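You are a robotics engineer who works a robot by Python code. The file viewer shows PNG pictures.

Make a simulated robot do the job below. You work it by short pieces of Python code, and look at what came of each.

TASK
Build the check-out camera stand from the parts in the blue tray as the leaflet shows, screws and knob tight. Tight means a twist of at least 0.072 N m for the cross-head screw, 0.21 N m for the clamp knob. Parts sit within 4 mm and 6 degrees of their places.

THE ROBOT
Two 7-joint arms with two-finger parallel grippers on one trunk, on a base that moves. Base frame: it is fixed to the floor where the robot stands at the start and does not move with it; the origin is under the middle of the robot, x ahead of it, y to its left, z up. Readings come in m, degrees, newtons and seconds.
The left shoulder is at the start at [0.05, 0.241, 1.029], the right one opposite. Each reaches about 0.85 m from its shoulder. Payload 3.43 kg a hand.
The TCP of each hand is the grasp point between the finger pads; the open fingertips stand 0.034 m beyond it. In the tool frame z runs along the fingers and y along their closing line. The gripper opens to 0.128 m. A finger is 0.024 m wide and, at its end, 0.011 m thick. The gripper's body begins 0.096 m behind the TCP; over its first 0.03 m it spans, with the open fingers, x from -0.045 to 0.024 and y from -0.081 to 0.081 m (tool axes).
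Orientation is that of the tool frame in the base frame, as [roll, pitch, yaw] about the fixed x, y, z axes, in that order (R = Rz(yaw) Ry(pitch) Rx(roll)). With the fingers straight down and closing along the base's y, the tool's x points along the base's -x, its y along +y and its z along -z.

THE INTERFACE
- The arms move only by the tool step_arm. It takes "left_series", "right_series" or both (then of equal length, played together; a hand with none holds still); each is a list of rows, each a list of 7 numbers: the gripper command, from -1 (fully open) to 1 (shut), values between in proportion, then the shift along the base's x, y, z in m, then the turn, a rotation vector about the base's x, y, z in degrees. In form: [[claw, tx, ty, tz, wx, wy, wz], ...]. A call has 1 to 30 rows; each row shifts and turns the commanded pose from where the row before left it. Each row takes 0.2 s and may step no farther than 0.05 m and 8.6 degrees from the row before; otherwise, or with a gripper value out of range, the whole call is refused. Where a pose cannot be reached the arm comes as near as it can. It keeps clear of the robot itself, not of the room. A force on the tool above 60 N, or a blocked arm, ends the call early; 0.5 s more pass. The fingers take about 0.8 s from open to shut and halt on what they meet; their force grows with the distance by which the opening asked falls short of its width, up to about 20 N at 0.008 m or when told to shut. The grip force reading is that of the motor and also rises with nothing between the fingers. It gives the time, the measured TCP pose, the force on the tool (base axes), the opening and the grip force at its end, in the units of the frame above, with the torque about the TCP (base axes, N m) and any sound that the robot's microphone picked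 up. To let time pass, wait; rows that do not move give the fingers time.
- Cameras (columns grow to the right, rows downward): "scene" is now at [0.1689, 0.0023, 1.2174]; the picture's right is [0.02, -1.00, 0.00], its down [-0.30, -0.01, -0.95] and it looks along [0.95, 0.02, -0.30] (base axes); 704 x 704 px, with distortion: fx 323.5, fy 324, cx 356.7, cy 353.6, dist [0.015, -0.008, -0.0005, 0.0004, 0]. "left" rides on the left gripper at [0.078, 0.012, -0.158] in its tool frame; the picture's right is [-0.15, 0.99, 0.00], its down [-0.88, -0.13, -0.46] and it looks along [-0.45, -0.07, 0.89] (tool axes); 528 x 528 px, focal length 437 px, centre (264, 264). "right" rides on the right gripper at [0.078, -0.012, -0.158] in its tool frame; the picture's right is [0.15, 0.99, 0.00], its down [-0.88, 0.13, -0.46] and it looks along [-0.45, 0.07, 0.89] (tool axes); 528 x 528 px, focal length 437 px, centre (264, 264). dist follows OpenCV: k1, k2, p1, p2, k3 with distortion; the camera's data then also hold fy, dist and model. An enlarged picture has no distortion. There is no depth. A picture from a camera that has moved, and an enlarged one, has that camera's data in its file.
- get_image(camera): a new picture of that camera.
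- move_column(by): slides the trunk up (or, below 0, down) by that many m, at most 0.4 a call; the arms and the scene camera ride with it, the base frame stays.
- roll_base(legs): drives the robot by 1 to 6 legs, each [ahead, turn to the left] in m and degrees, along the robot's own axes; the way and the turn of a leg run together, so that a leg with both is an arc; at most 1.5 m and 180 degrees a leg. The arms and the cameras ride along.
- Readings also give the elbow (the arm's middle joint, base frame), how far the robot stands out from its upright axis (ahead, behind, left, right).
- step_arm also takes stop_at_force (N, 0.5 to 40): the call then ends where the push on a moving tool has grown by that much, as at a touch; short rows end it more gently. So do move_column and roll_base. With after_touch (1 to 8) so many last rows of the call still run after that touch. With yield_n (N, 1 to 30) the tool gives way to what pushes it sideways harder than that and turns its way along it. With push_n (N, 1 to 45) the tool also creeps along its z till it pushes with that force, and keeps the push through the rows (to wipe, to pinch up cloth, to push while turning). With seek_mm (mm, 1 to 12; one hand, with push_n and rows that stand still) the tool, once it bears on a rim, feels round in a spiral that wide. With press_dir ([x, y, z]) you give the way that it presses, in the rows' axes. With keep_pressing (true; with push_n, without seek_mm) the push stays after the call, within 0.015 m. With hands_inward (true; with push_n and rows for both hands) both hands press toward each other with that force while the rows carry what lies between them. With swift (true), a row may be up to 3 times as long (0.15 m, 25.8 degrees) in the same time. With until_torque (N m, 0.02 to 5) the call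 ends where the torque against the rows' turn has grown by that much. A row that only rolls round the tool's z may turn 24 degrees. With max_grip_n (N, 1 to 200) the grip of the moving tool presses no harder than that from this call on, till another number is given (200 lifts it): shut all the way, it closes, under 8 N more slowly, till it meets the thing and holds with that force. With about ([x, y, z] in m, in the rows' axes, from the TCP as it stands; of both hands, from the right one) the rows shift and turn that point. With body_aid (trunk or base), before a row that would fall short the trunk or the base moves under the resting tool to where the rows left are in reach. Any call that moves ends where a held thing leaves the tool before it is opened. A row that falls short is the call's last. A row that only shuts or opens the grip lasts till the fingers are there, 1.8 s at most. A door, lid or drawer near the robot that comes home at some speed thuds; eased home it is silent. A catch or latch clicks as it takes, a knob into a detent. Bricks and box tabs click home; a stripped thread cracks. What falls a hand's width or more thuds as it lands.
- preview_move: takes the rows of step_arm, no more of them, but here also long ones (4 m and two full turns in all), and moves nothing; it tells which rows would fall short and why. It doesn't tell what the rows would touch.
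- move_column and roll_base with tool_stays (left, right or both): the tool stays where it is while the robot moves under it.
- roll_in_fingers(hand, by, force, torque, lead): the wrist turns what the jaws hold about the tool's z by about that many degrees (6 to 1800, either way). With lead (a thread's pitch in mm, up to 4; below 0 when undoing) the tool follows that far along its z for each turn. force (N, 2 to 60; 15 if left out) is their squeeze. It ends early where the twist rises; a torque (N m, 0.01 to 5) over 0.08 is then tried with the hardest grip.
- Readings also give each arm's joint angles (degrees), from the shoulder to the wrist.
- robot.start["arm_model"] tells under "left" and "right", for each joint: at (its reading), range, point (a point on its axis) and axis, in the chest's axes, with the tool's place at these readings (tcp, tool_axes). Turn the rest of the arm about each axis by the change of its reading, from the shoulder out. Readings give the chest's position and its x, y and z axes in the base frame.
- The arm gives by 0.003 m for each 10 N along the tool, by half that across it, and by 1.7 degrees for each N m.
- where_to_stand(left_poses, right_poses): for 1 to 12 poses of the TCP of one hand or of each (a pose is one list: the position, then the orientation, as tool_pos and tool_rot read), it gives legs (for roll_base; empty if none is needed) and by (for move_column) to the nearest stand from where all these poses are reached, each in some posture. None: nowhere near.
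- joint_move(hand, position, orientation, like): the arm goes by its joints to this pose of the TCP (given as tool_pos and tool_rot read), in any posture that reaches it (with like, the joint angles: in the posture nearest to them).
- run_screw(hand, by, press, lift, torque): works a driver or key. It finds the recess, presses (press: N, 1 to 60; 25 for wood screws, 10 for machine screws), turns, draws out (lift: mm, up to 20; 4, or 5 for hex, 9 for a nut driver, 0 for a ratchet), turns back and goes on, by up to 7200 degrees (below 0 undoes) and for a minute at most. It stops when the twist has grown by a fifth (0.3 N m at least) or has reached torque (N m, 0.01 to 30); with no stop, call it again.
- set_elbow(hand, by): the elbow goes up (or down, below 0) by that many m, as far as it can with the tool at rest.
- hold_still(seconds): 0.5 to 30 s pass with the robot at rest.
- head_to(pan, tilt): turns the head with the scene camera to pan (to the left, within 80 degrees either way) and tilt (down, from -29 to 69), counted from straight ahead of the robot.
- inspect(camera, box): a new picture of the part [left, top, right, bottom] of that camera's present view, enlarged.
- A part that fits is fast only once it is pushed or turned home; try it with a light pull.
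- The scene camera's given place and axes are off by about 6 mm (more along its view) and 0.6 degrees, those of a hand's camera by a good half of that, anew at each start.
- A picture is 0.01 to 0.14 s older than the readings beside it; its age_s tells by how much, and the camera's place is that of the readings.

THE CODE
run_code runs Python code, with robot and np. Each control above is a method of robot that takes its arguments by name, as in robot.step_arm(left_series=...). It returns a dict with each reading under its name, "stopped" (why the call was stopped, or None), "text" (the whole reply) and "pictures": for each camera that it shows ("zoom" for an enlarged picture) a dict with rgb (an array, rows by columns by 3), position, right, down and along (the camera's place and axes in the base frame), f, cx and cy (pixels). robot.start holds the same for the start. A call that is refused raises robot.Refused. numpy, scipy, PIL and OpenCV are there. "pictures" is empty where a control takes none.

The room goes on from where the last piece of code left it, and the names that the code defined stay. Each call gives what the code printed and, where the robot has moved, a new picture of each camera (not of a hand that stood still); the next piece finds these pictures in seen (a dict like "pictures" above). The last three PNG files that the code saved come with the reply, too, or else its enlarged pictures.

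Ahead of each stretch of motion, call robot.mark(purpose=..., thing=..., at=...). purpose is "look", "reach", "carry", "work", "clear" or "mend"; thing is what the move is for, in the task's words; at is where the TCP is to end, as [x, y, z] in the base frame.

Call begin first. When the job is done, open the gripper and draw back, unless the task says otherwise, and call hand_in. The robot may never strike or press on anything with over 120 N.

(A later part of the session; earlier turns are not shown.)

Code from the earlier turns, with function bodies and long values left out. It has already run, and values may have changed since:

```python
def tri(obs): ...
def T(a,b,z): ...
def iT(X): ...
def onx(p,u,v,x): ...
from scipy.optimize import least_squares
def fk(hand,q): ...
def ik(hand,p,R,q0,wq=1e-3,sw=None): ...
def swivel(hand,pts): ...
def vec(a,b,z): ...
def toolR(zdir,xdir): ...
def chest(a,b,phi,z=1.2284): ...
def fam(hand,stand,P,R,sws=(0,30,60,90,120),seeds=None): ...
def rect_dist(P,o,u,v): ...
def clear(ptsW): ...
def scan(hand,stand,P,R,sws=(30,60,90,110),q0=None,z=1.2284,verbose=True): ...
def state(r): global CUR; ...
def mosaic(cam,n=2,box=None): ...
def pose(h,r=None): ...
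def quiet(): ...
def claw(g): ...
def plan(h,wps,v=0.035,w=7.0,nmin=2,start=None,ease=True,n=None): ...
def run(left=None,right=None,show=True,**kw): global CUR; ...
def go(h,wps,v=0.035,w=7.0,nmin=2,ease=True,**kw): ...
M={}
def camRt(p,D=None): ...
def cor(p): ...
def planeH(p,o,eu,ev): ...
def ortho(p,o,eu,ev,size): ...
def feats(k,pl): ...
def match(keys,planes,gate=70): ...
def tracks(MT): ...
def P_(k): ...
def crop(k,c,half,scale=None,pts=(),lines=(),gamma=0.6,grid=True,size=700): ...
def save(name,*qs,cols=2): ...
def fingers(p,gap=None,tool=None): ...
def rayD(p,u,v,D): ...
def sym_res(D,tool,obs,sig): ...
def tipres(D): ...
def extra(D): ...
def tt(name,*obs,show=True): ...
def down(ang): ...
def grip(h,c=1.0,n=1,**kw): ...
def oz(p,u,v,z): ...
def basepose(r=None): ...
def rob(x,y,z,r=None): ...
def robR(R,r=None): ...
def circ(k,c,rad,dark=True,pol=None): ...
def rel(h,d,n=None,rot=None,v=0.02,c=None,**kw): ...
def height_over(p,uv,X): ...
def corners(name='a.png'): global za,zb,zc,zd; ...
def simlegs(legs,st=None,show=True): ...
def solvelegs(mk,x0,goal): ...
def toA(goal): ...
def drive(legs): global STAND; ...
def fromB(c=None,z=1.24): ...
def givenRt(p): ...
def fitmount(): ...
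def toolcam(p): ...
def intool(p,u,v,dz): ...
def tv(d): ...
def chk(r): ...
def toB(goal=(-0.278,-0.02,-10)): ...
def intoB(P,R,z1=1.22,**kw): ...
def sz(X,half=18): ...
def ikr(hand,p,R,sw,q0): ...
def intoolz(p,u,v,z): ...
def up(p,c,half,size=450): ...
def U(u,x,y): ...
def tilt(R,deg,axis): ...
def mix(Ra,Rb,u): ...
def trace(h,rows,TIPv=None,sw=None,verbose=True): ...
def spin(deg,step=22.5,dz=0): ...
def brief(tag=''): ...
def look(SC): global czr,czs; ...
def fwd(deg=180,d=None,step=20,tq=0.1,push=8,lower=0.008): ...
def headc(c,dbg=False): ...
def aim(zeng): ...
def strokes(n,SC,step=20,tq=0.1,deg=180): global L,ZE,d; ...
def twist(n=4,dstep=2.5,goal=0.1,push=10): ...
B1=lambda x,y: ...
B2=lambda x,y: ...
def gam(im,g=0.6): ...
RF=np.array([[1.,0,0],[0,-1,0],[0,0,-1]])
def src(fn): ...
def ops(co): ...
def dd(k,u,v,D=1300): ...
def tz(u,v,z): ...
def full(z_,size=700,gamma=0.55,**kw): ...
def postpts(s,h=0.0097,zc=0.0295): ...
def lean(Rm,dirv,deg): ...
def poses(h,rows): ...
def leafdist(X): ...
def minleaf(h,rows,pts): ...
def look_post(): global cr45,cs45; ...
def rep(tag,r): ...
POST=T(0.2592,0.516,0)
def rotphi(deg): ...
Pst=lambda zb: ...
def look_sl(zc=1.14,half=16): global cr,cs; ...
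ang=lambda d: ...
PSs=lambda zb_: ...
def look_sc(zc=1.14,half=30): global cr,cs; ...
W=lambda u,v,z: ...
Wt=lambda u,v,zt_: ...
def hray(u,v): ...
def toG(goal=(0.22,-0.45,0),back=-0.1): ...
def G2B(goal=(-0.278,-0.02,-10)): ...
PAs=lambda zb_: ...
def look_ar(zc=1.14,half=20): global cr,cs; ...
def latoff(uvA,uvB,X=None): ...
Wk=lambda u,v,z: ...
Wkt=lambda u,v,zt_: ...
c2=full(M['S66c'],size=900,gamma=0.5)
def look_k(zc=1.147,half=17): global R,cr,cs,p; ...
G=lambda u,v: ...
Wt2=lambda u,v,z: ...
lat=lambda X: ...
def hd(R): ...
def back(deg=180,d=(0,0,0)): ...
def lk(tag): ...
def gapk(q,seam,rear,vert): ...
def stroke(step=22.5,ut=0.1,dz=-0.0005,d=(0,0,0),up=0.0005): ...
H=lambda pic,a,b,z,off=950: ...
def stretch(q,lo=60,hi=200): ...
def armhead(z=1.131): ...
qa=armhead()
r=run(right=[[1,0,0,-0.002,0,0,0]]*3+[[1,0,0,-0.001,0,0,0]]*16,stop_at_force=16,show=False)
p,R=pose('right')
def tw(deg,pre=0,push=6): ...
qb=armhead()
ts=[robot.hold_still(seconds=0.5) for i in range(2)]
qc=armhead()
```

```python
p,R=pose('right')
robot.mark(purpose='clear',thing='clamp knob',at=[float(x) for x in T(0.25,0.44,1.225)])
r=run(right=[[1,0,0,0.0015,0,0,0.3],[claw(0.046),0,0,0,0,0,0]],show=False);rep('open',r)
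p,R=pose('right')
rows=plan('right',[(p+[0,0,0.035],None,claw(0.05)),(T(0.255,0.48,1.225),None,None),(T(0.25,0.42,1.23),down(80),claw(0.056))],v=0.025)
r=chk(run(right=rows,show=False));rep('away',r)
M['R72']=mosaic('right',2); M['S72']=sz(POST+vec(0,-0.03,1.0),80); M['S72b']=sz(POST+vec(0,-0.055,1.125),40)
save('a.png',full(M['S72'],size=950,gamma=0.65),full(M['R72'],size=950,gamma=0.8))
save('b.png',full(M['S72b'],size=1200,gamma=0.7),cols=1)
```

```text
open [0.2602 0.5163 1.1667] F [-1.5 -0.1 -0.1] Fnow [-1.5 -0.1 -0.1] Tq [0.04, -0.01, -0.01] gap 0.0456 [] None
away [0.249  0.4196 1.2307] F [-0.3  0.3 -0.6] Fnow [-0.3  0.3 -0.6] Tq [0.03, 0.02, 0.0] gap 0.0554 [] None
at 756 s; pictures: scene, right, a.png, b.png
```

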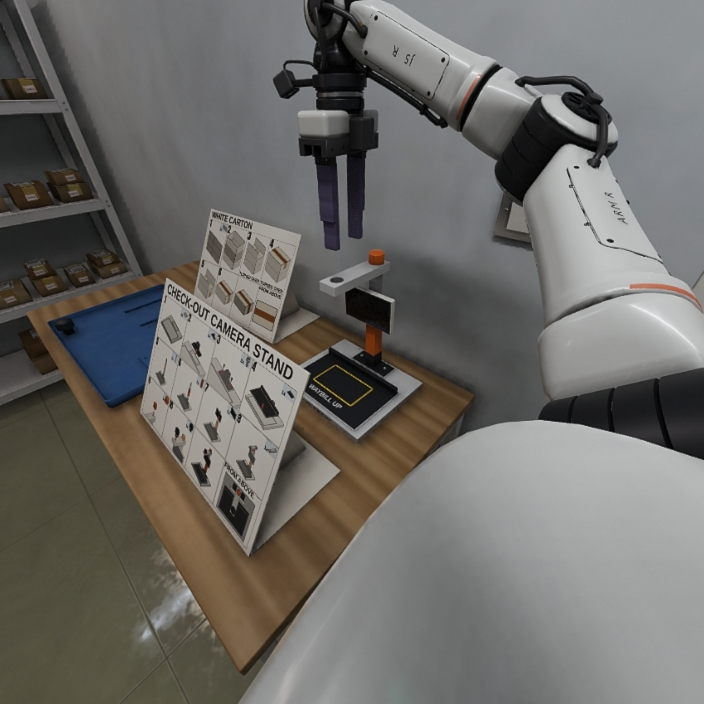

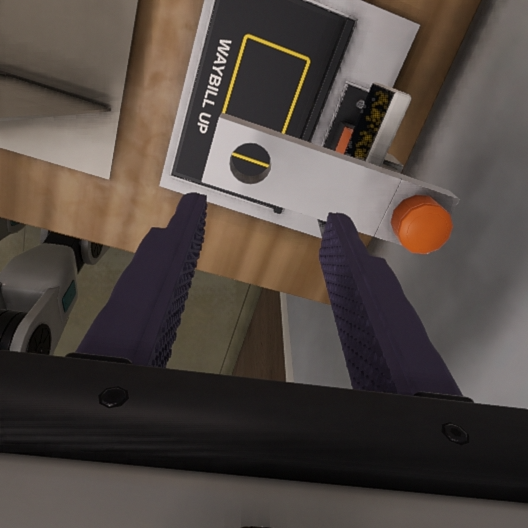

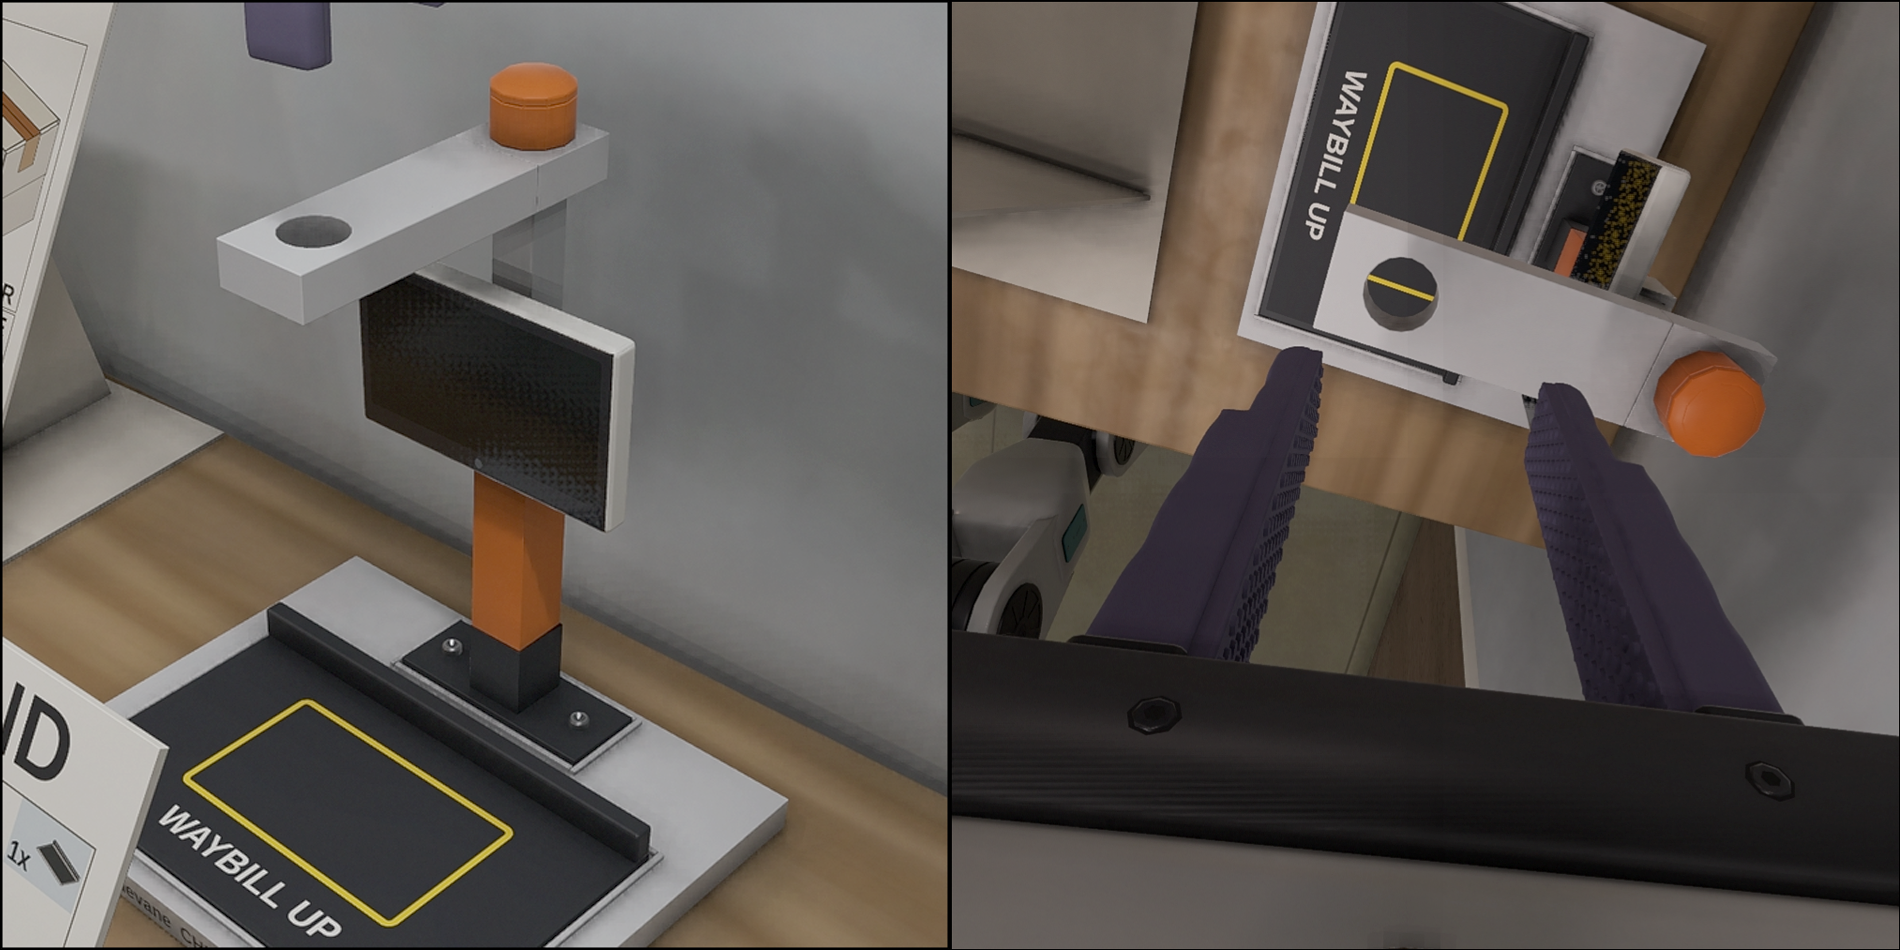

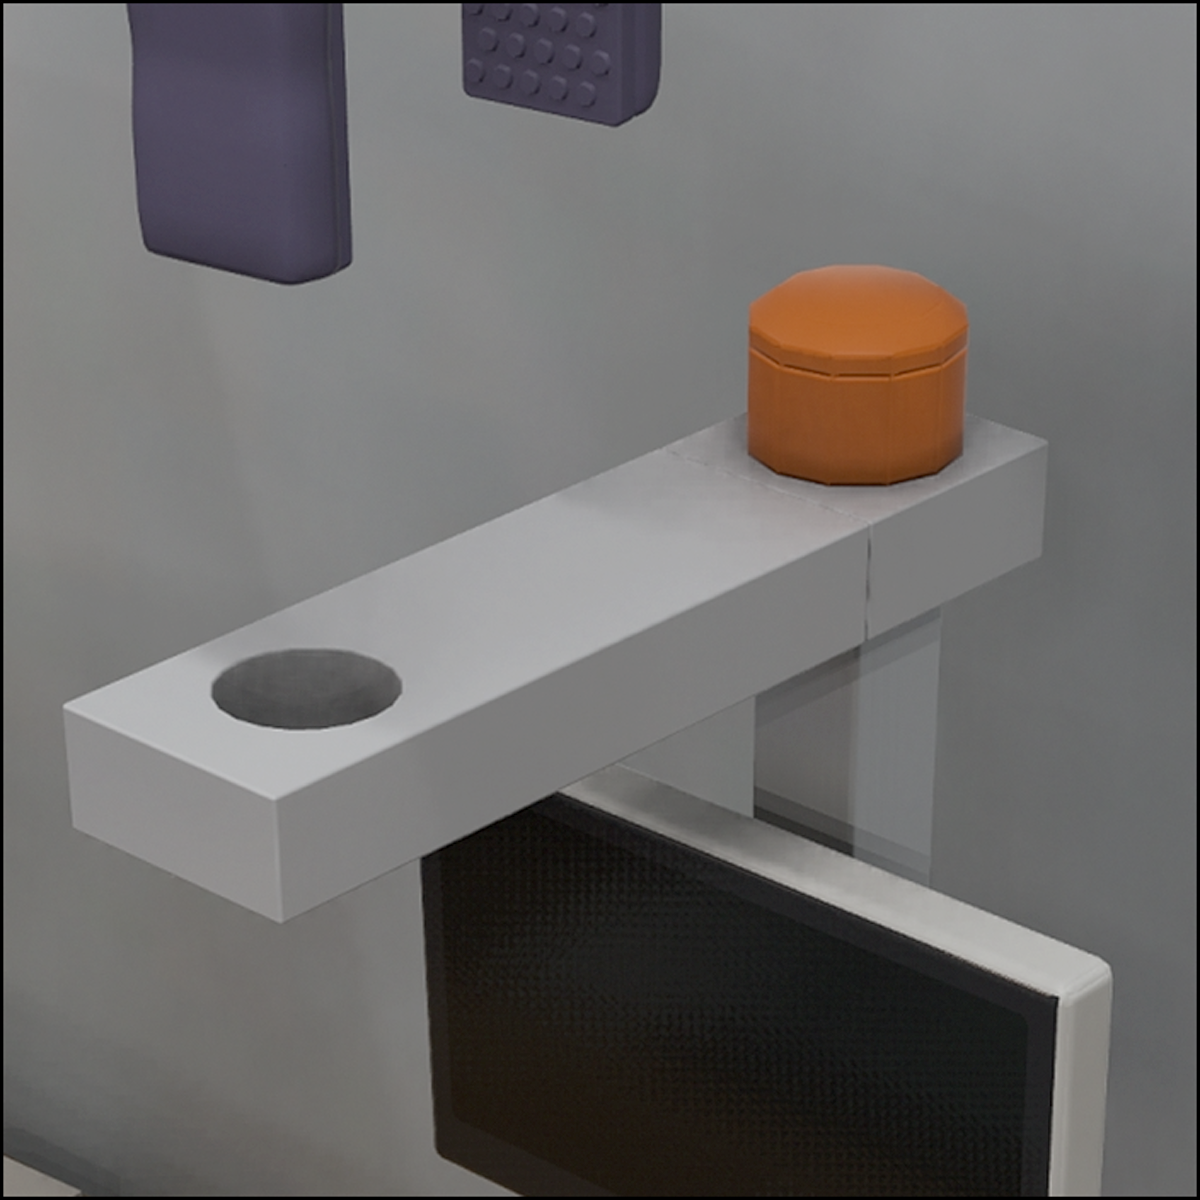

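```python
M['R72h']=mosaic('right',1,[195,105,305,215]);M['R72s']=mosaic('right',1,[320,70,430,180])
ch=full(M['R72h'],size=950,gamma=0.8);csn=full(M['R72s'],size=950,gamma=0.8)
M['S72s']=sz(POST+vec(0,-0.02,1.045),32);ss=full(M['S72s'],size=1100,gamma=0.6)
save('a.png',ch,csn);save('b.png',ss,cols=1)
```

```text
at 756 s; pictures: a.png, b.png
```

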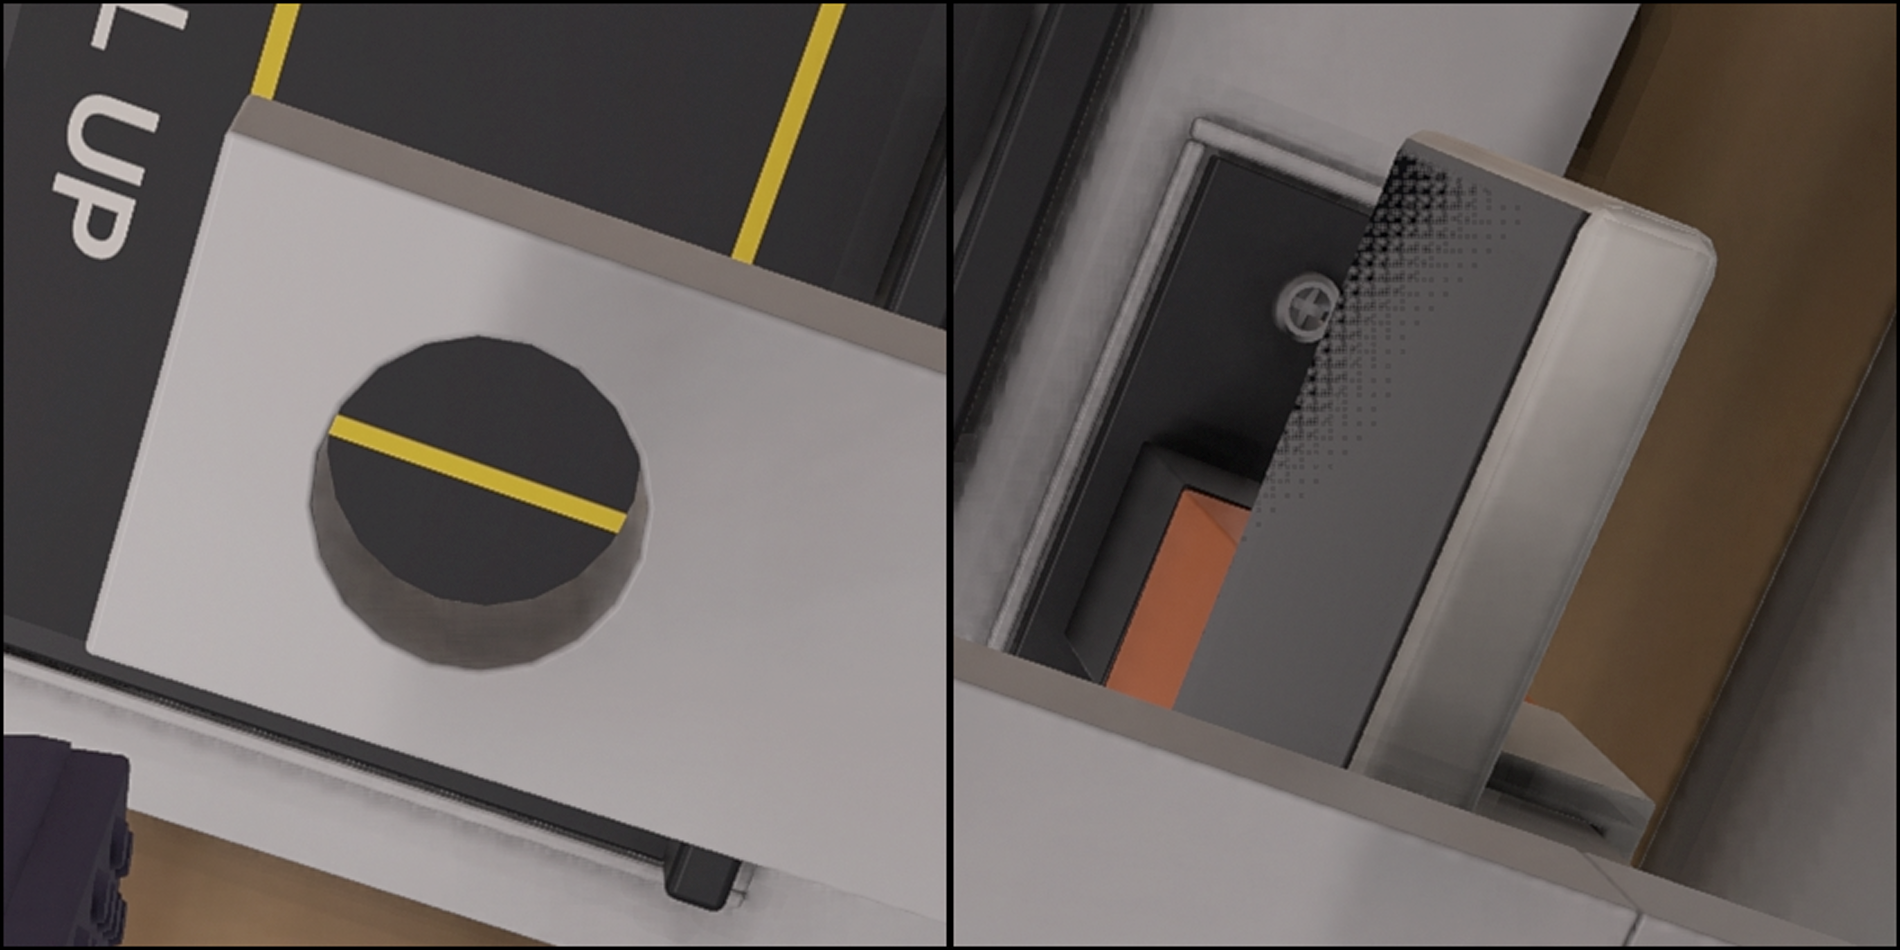

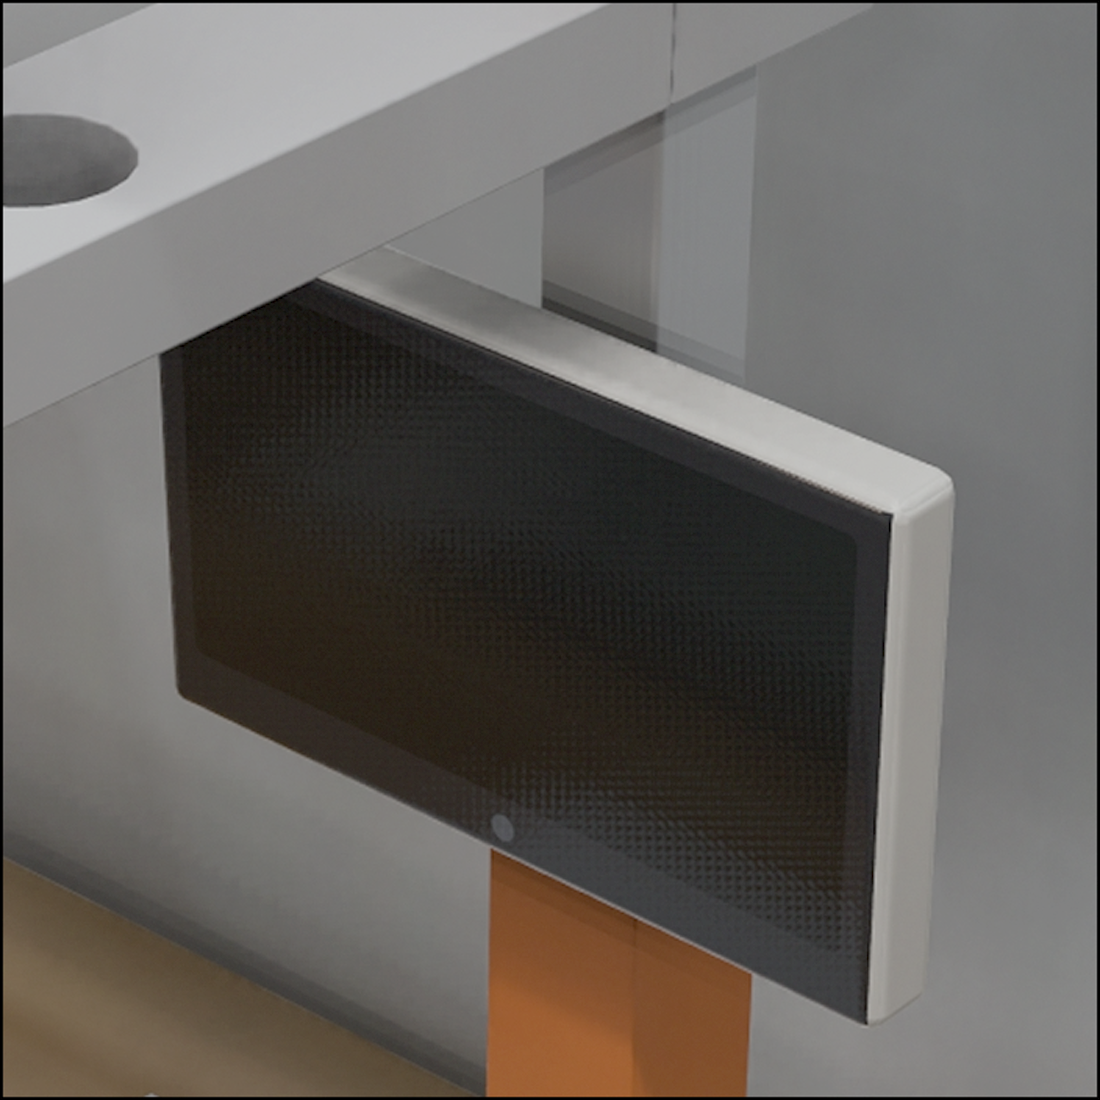

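```python
print('screen front top edge',H(csn,(1347,768),(1588,214),1.078),'rear top',H(csn,(1476,806),(1713,270),1.078),'front bottom',H(csn,(1172,708),(1403,145),1.008),'nest rim',H(csn,(996,645),(1196,145),0.868))
print('scene screen top',H(ss,(892,514),(316,279),1.078,0),'bottom',H(ss,(866,1022),(182,696),1.008,0))
s72=full(M['S72'],size=950,gamma=0.65)
print('scene base',H(s72,(788,801),(356,557),0.866,0),'yellow',H(s72,(510,832),(306,702),0.87,0))
print('arm',H(ch,(230,131),(945,372),1.131,0),H(ch,(87,648),(740,860),1.131,0))
pts=[(482,334),(535,341),(586,371),(622,412),(646,462),(652,512),(640,568),(608,618),(562,655),(487,673),(432,664),(380,638),(338,598),(313,548),(306,500),(316,445),(340,398),(378,362),(428,340)]
V=np.array([iT(oz(ch,u,v,1.131))[:2] for u,v in pts]);s=least_squares(lambda x:np.linalg.norm(V-x[:2],axis=1)-x[2],[*V.mean(0),0.012]);print('hole',s.x.round(4),np.abs(s.fun).max().round(4))
print('front corners',iT(oz(ch,230,131,1.131)),iT(oz(ch,87,648,1.131)))
t_,R_=toolcam(ch);print(iT(t_),iT(pose('right')[0]))
r72=full(M['R72'],size=950,gamma=0.8);print('knob top',iT(oz(r72,1711-950,411,1.148)),'seam',iT(oz(r72,1673-950,324,1.131)),iT(oz(r72,1625-950,427,1.131)))
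# camera part sizes from the earlier scene zoom
print('cam part: top',iT(oz(c2,1343-900,392,0.892)),'stem base',iT(oz(c2,1385-900,560,0.854)))
```

```text
screen front top edge -0.37 rear top -0.98 front bottom -0.3 nest rim 0.51
scene screen top -0.86 bottom -0.84
scene base 0.54 yellow 0.31
arm 89.67 90.31
hole [0.2599 0.4085 0.0126] 0.0002
front corners [0.2795 0.384  1.131 ] [0.2406 0.384  1.131 ]
[0.2503 0.4204 1.2299] [0.249  0.4196 1.2307]
knob top [0.26   0.5156 1.148 ] seam [0.2794 0.4973 1.131 ] [0.2403 0.4981 1.131 ]
cam part: top [1.0141 0.0368 0.892 ] stem base [1.0136 0.0362 0.854 ]
at 756 s; pictures: none, as the robot has not moved
```

```python
HOLE=T(0.2597,0.4070,0);CP=T(1.014,0.0365,0)
p,R=pose('right')
Pc=rob(0.40,-0.2,1.24);Rc_=robR(RF)
rows=plan('right',[(T(0.21,0.28,1.24),Rc_,None),(Pc,Rc_,claw(0.058))])
assert minleaf('right',rows,[(0,0.04,0.034),(0,-0.04,0.034),(0,0,0.034)])>0.05
scan('right',(0.52,-0.45,0),CP+vec(0,0,0.911),down(90),sws=(70,100))
legs=toG((0.25,-0.45,0),-0.11)
if abs(legs[1][0])<0.03:
    ph=basepose()[2]
    legs=solvelegs(lambda x:[[-x[0],80+ph],[x[1],-80],[x[2],0]],[0.11,0.85,0.27],(0.52,-0.45,0))
else: legs=legs+[[0.27,0]]
md=simlegs(legs)[3];assert md>0.29
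robot.mark(purpose='clear',thing='clamp knob',at=[float(x) for x in Pc])
chk(run(right=rows,show=False))
robot.mark(purpose='reach',thing='camera',at=[float(x) for x in CP+vec(0,0,0.911)])
r=drive(legs)
M['S73']=sz(CP+vec(0,0,0.875),26);cs=full(M['S73'],size=950,gamma=0.5,pts=[CP+vec(0,0,0.892)]);save('a.png',cs,cols=1)
```

```text
sw 70 [  51.   59.  -44.   73. -111.   95.    6.] err 0.0 0.0 elbow [0.71 0.05 1.13] clr [0.19  0.389 0.499]
   sw 100 [  86.   64. -100.   73.  -88.   77.    9.] err 0.0 0.0 elbow [0.72 0.06 1.22] clr [0.218 0.422 0.486]
[[-0.11, 69.7], [0.0007, 0.0], [0.8552, -80.0]]
  -> -0.353 0.057 -80.0 min dist 0.301
  -> -0.353 0.056 -80.0 min dist 0.301
  -> 0.25 -0.45 -0.0 min dist 0.301
[[-0.1068, 69.7], [0.8528, -80.0], [0.2698, 0.0]]
  -> -0.351 0.055 -80.0 min dist 0.301
  -> 0.25 -0.45 -0.0 min dist 0.301
  -> 0.52 -0.45 -0.0 min dist 0.301
  -> -0.351 0.055 -80.0 min dist 0.301
  -> 0.25 -0.45 -0.0 min dist 0.301
  -> 0.52 -0.45 -0.0 min dist 0.301
t 768.1 stop None | base [ 0.531 -0.45 ] phi 0.5 out [0.499, 0.28, 0.586, 0.502] cz 1.23
 left: tcp [ 0.9529 -0.7032  1.2326] rot [-179.7  -45.2  -43.4] gap 0.0454 gf 0.1 F [ 0.7 -0.4  0.2] q [121.  70. -98.  94. -38.  87. -58.] elb [ 0.69 -0.98  1.29]
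 right: tcp [ 0.9277 -0.2503  1.2375] rot [-179.9    0.    46.7] gap 0.0577 gf 0.1 F [ 0.5  1.  -0.3] q [ 138.   42. -107.   99.  -53.  100.   55.] elb [ 0.75 -0.02  1.41]
 >> stops so far: 2
 >> cut short: leg 2
at 768 s; pictures: scene, right, left, a.png
```

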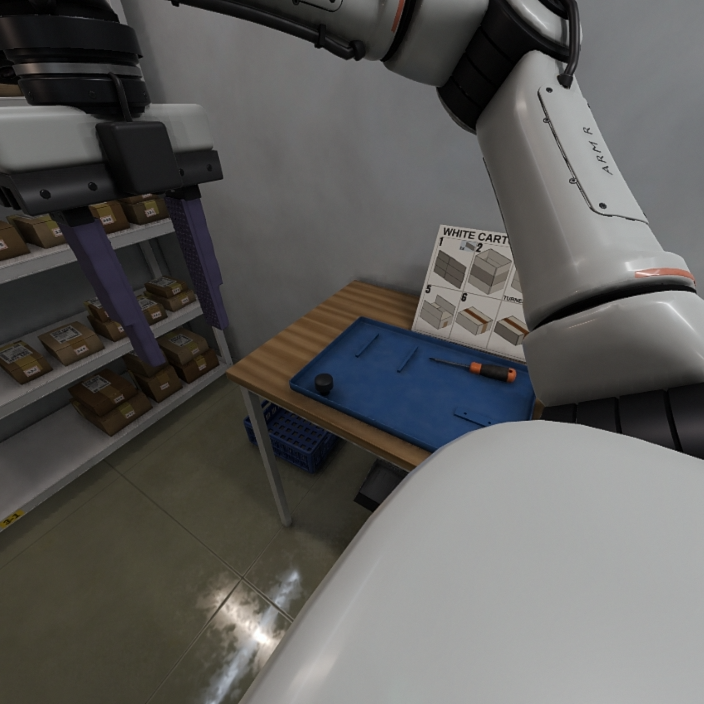

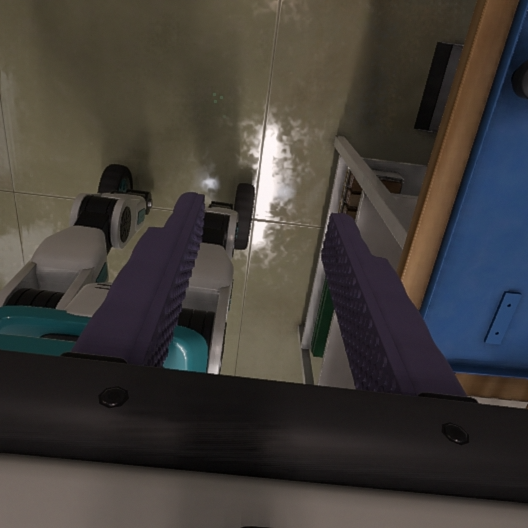

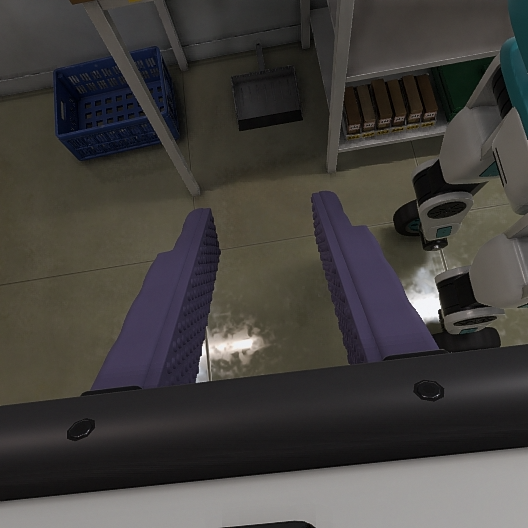

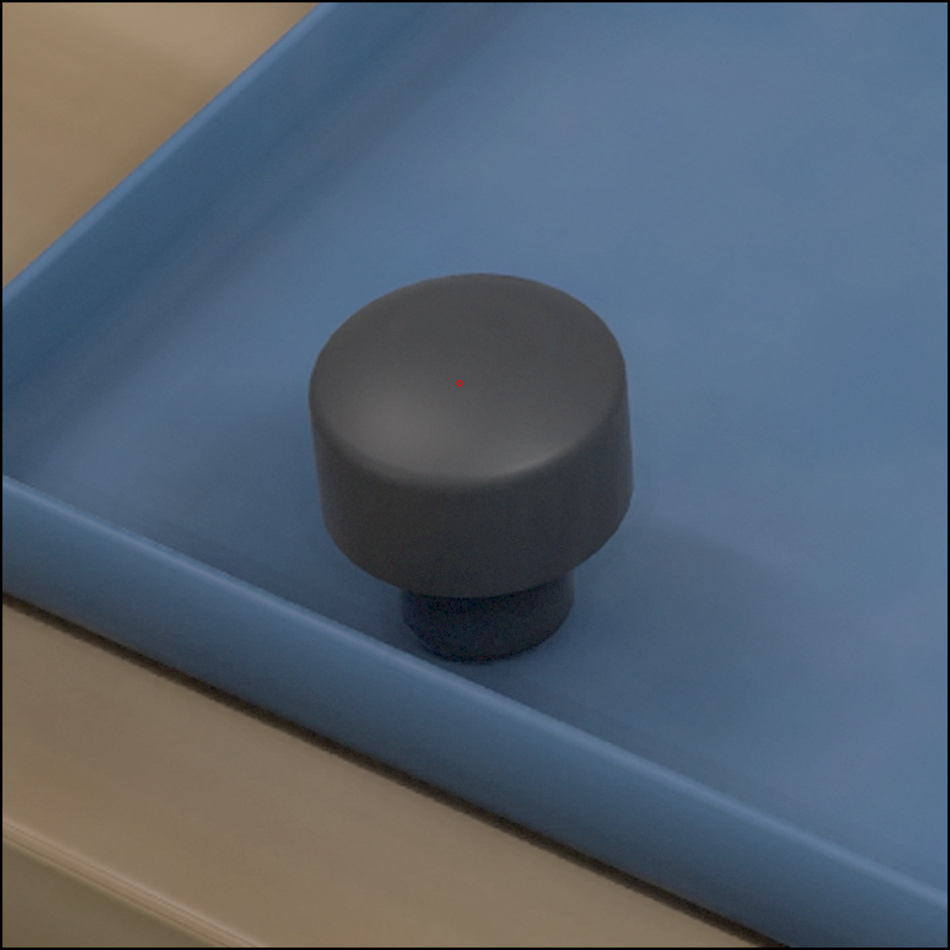

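```python
def circ(pic,pts,z):
    V=np.array([iT(oz(pic,u,v,z))[:2] for u,v in pts]);s=least_squares(lambda x:np.linalg.norm(V-x[:2],axis=1)-x[2],[*V.mean(0),0.015]);return s.x.round(4),np.abs(s.fun).max().round(4)
stem=[(403,612),(415,637),(440,655),(478,662),(520,655),(555,635),(574,603)]
hb=[(324,520),(345,555),(385,584),(440,597),(500,596),(555,579),(603,547),(630,505)]
ht=[(311,390),(330,337),(385,293),(470,274),(550,286),(605,323),(625,375),(600,430),(540,470),(460,485),(380,473),(325,435)]
print('stem',circ(cs,stem,0.854))
for z in (0.870,0.872,0.874,0.876): print('head bottom',z,circ(cs,hb,z))
for z in (0.890,0.892,0.894,0.896): print('head top',z,circ(cs,ht,z))
rows=plan('right',[(T(1.0,-0.03,1.06),down(90),None),(CP+vec(0,0,0.955),down(90),claw(0.060))])
trace('right',rows)
robot.mark(purpose='reach',thing='camera',at=[float(x) for x in CP+vec(0,0,0.911)])
r=chk(run(right=rows,show=False));rep('above',r)
M['R74']=mosaic('right',1,[195,135,335,275]);cr=full(M['R74'],size=950,gamma=0.6)
M['S74']=sz(CP+vec(0,0,0.895),28);cs=full(M['S74'],size=950,gamma=0.55)
save('a.png',cr,cs)
```

```text
stem (array([1.0118, 0.0356, 0.0116]), np.float64(0.0001))
head bottom 0.87 (array([1.0152, 0.0394, 0.021 ]), np.float64(0.0002))
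head bottom 0.872 (array([1.0138, 0.0378, 0.0209]), np.float64(0.0002))
head bottom 0.874 (array([1.0124, 0.0362, 0.0208]), np.float64(0.0002))
head bottom 0.876 (array([1.011 , 0.0346, 0.0207]), np.float64(0.0002))
head top 0.89 (array([1.0153, 0.0396, 0.0208]), np.float64(0.0003))
head top 0.892 (array([1.0139, 0.0379, 0.0207]), np.float64(0.0003))
head top 0.894 (array([1.0124, 0.0362, 0.0207]), np.float64(0.0003))
head top 0.896 (array([1.0109, 0.0346, 0.0206]), np.float64(0.0003))
2 [ 0.95 -0.19  1.19] [ 139.   49. -118.  101.  -59.   95.   45.] err 0 0 elb [0.73 0.01 1.39] clr [0.332 0.552 0.536] tip 
5 [ 0.97 -0.11  1.13] [ 137.   56. -129.   99.  -66.   89.   33.] err 0 0 elb [0.71 0.04 1.36] clr [0.299 0.515 0.51 ] tip 
8 [ 1.   -0.04  1.07] [ 129.   61. -131.   90.  -72.   85.   21.] err 0 0 elb [0.71 0.05 1.32] clr [0.271 0.485 0.495] tip 
11 [1.01 0.02 0.98] [ 112.   64. -124.   81.  -78.   78.   12.] err 0 0 elb [0.72 0.06 1.28] clr [0.243 0.453 0.487] tip 
13 [1.01 0.04 0.96] [ 105.   65. -120.   77.  -80.   76.    9.] err 0 0 elb [0.72 0.06 1.26] clr [0.237 0.444 0.486] tip 
above [1.0134 0.0375 0.9557] F [-0.1  0.1  0.5] Fnow [-0.1  0.1  0.5] Tq [0.02, -0.01, 0.01] gap 0.0592 [] None
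at 772 s; pictures: scene, right, a.png
```

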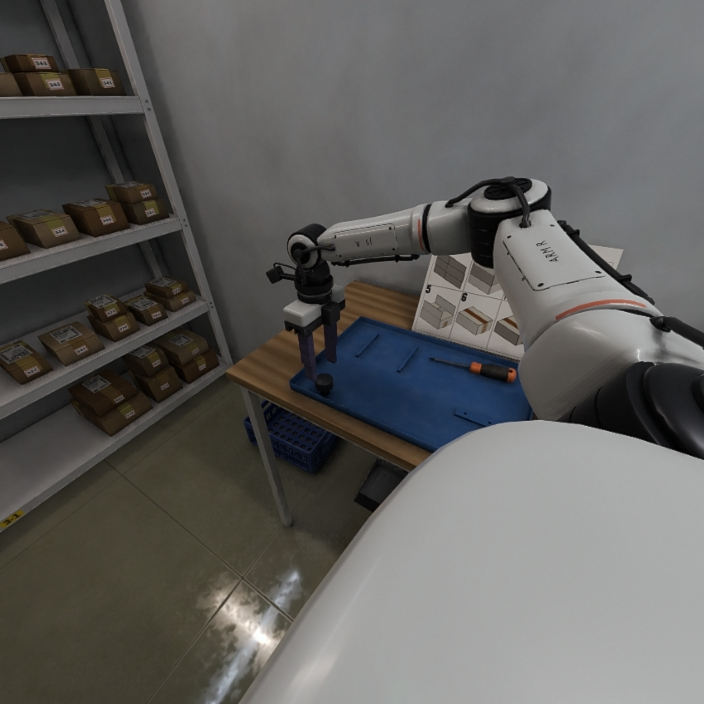

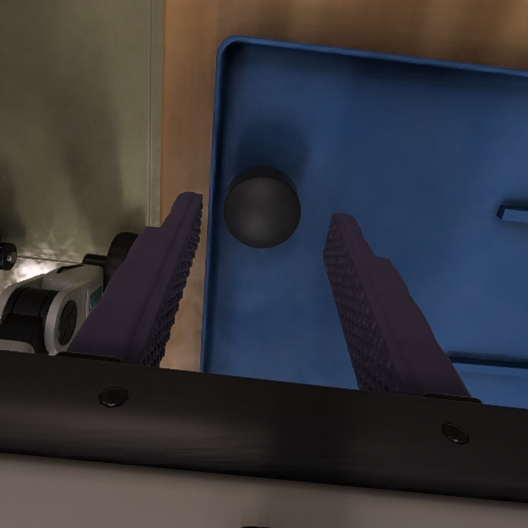

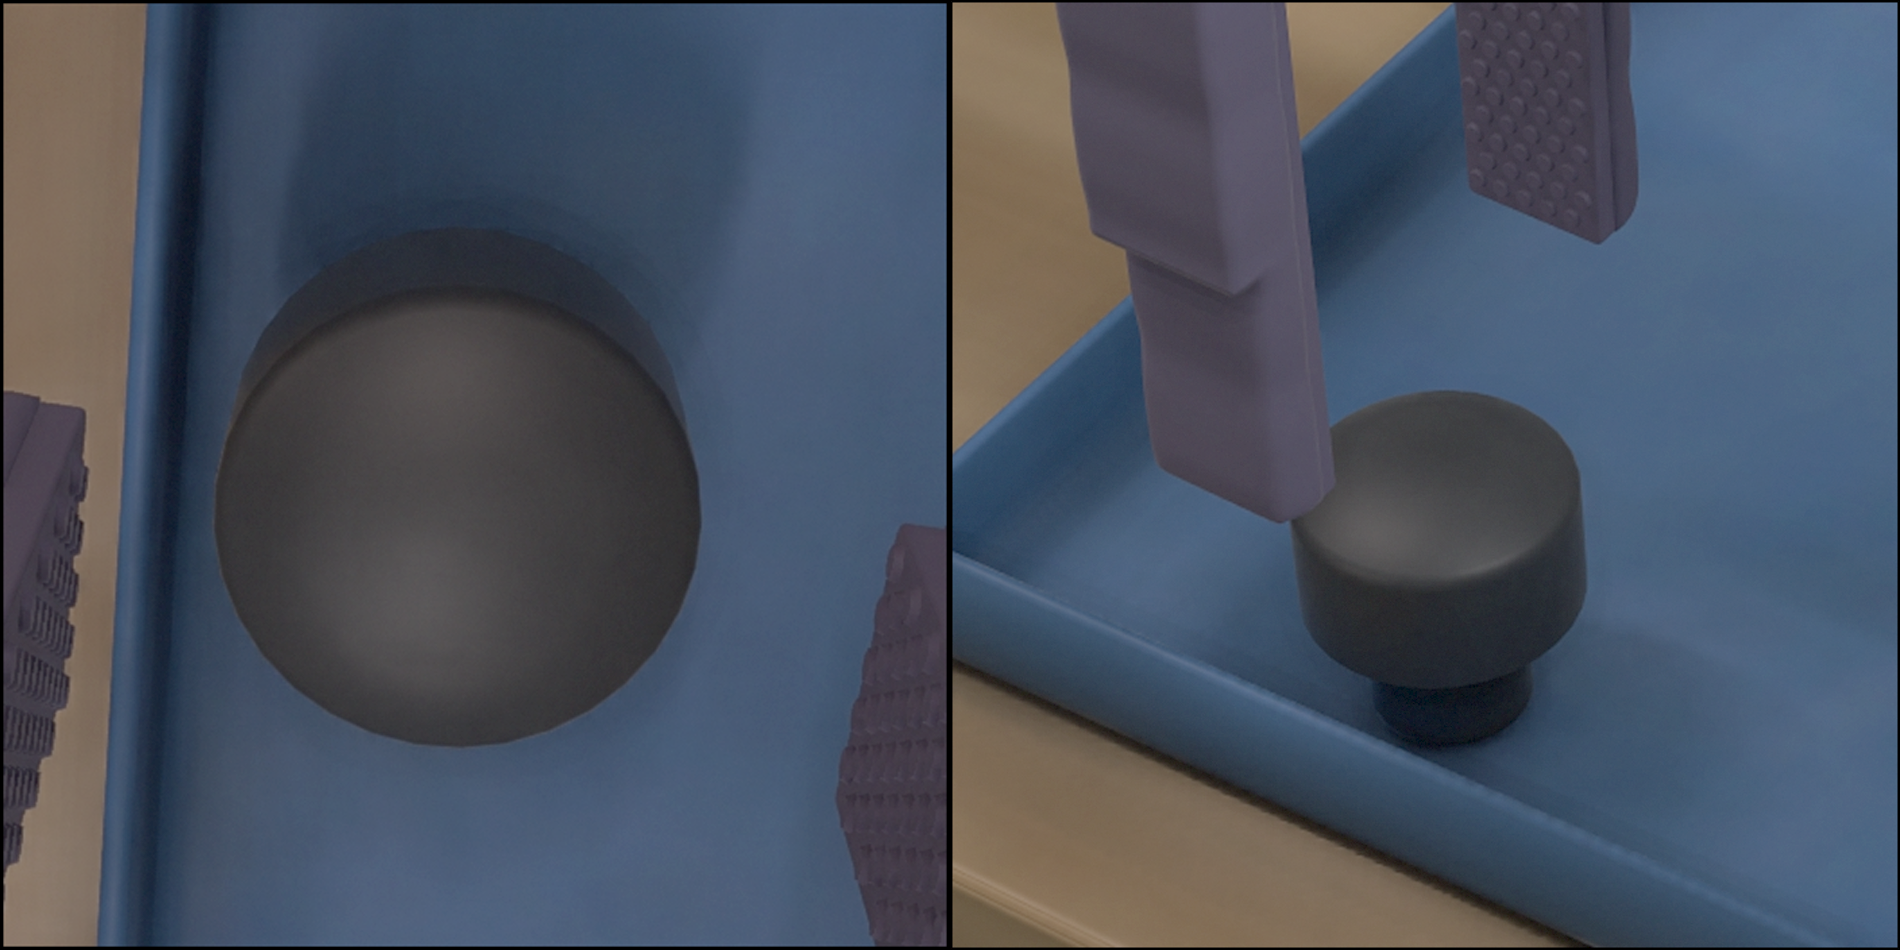

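```python
p,R=pose('right');t_,R_=toolcam(cr)
ht=[(215,510),(232,600),(285,680),(360,729),(460,747),(560,724),(635,672),(685,595),(701,515),(690,445)]
hb=[(270,322),(320,272),(390,237),(470,227),(545,242),(610,285),(655,340)]
def circt(pic,pts,z):
    V=np.array([intoolz(pic,u,v,z)[:2] for u,v in pts]);s=least_squares(lambda x:np.linalg.norm(V-x[:2],axis=1)-x[2],[*V.mean(0),0.015]);return s.x.round(4),np.abs(s.fun).max().round(4)
for z in (0.060,0.062): print('top',z,circt(cr,ht,z))
for z in (0.079,0.081): print('bot',z,circt(cr,hb,z))
print(iT(t_),iT(p),'rim top z',iT(tri([(P_(cr),152,200),(P_(cs),1100-950,628)])[0]))
c=circt(cr,ht,0.061)[0]
CPx=p+R@np.array([c[0],c[1],0.061]);print(iT(CPx));CPx[2]=0
rows=plan('right',[(CPx+vec(0,0,0.935),down(90),claw(0.056)),(CPx+vec(0,0,0.912),down(90),claw(0.054))],v=0.012)
r=chk(run(right=rows,show=False));rep('down',r)
M['R75']=mosaic('right',1,[185,170,345,330]);cr=full(M['R75'],size=950,gamma=0.6)
M['S75']=sz(CP+vec(0,0,0.88),24);cs=full(M['S75'],size=950,gamma=0.55)
save('a.png',cr,cs)
```

```text
top 0.06 (array([-0.0036, -0.0007,  0.0205]), np.float64(0.0002))
top 0.062 (array([-0.0043, -0.0006,  0.0207]), np.float64(0.0002))
bot 0.079 (array([-0.0033, -0.0008,  0.0203]), np.float64(0.0001))
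bot 0.081 (array([-0.0039, -0.0007,  0.0204]), np.float64(0.0001))
[1.0132 0.0366 0.9551] [1.0134 0.0375 0.9557] rim top z [1.0361 0.0008 0.8856]
[1.0099 0.0366 0.8947]
down [1.0115 0.0352 0.9129] F [-0.3 -0.4  0.4] Fnow [-0.3 -0.4  0.4] Tq [0.0, -0.01, -0.01] gap 0.0583 [] None
at 774 s; pictures: scene, right, a.png
```

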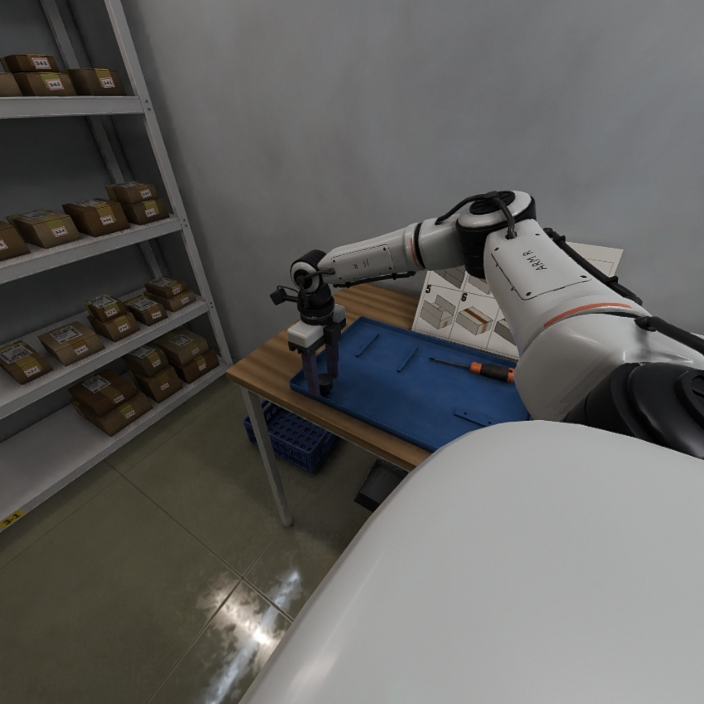

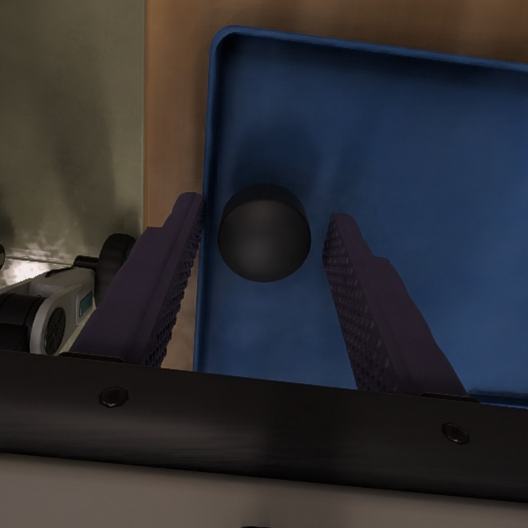

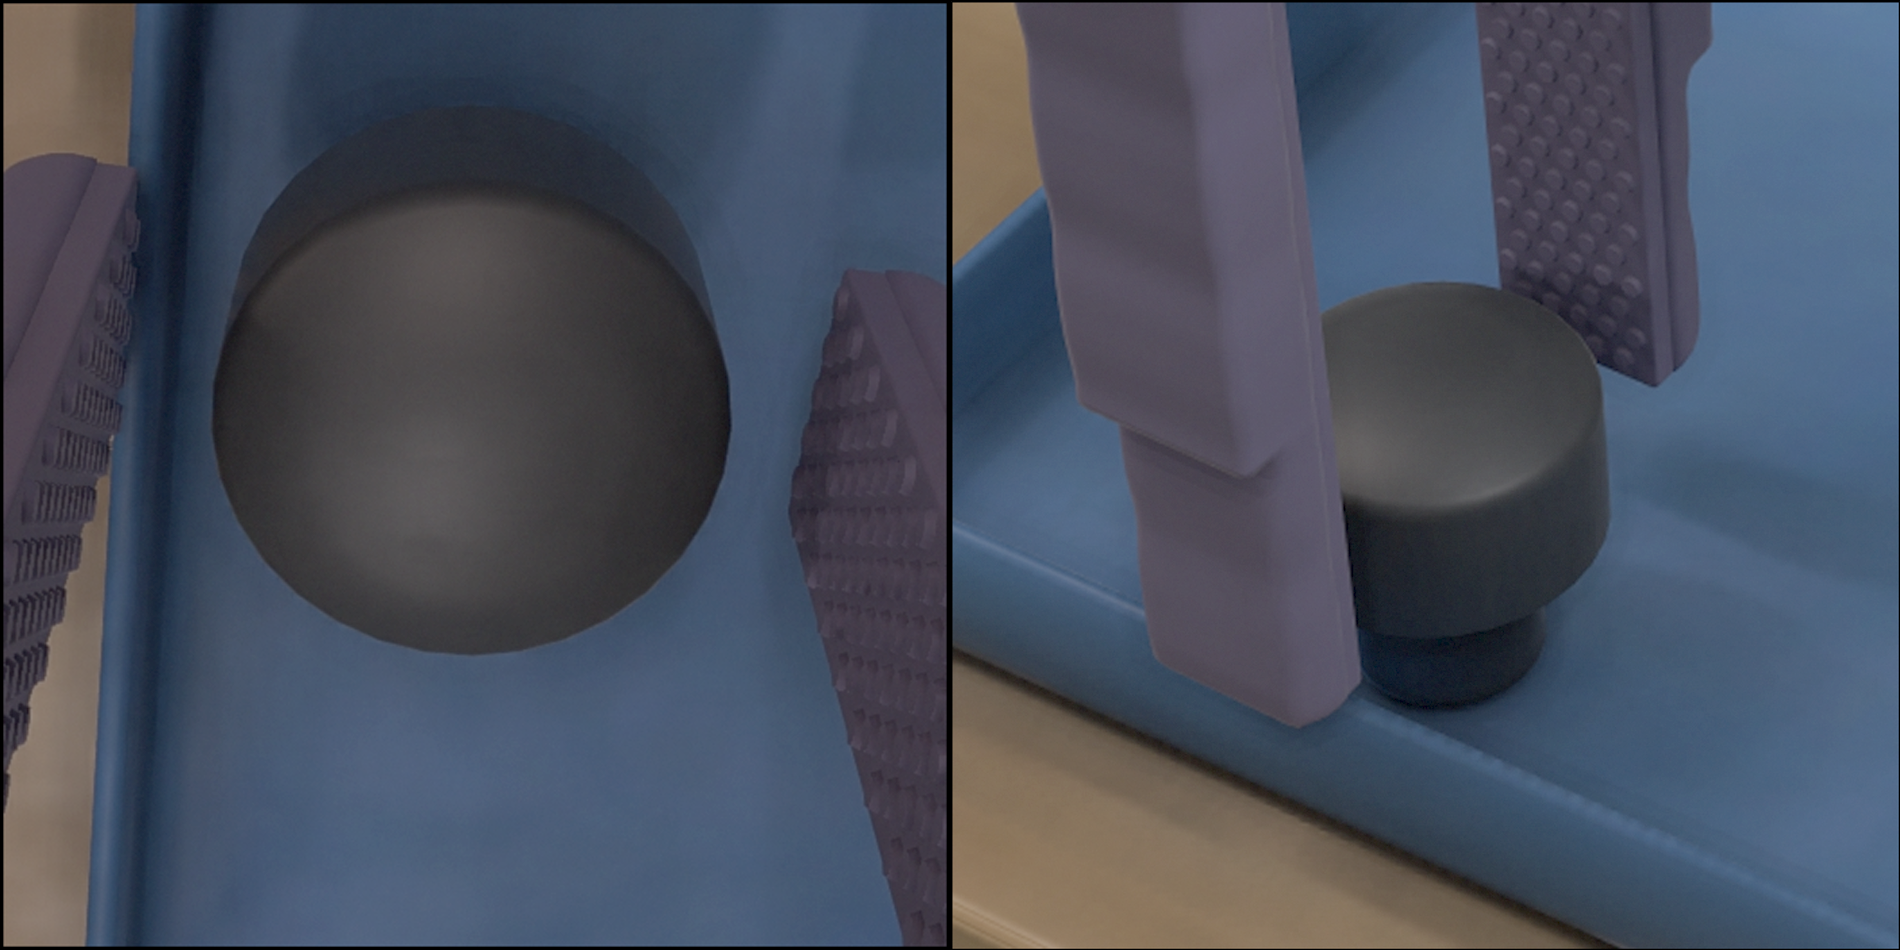

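```python
ht=[(213,415),(228,500),(275,580),(355,635),(475,655),(590,628),(680,562),(722,480),(731,415)]
hb=[(270,207),(325,152),(400,114),(480,103),(560,120),(630,168),(680,235)]
print([circt(cr,ht,z) for z in (0.018,0.020)],[circt(cr,hb,z) for z in (0.037,0.039)])
c=circt(cr,ht,0.019)[0];assert abs(c[0])<0.002 and abs(c[1])<0.002
r=run(right=[[claw(0.048),0,0,0,0,0,0],[1,0,0,0,0,0,0]],show=False);rep('grip',r)
assert 0.038<r['right_finger_gap']<0.044
robot.mark(purpose='carry',thing='camera',at=[float(x) for x in HOLE+vec(0,0,1.168)])
p,R=pose('right');Pc=rob(0.40,-0.2,1.24);Rc_=robR(RF)
rows=plan('right',[(p+[0,0,0.05],None,None),(T(0.99,-0.06,1.09),None,None),(Pc,Rc_,None)])
r=chk(run(right=rows,show=False));rep('carry',r)
M['R76']=mosaic('right',1,[185,170,345,330]);cr=full(M['R76'],size=950,gamma=0.6)
p,R=pose('right')
M['S76']=sz(p+R@[0,0,0.035],65);cs=full(M['S76'],size=950,gamma=0.6)
save('a.png',cr,cs)
```

```text
[(array([-0.0011, -0.0002,  0.0206]), np.float64(0.0002)), (array([-0.002 , -0.    ,  0.0208]), np.float64(0.0002))] [(array([ 0.0001, -0.0006,  0.0198]), np.float64(0.0001)), (array([-0.0007, -0.0004,  0.02  ]), np.float64(0.0001))]
grip [1.0115 0.0353 0.9129] F [ 0.2  0.2 -0.2] Fnow [0.5 0.2 0.3] Tq [0.0, 0.01, -0.01] gap 0.0404 [] None
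carry [ 0.925  -0.2518  1.2402] F [-0.1 -0.2 -0.7] Fnow [-0.1 -0.2 -0.7] Tq [0.02, -0.02, 0.03] gap 0.0404 [] None
at 779 s; pictures: scene, right, a.png
```

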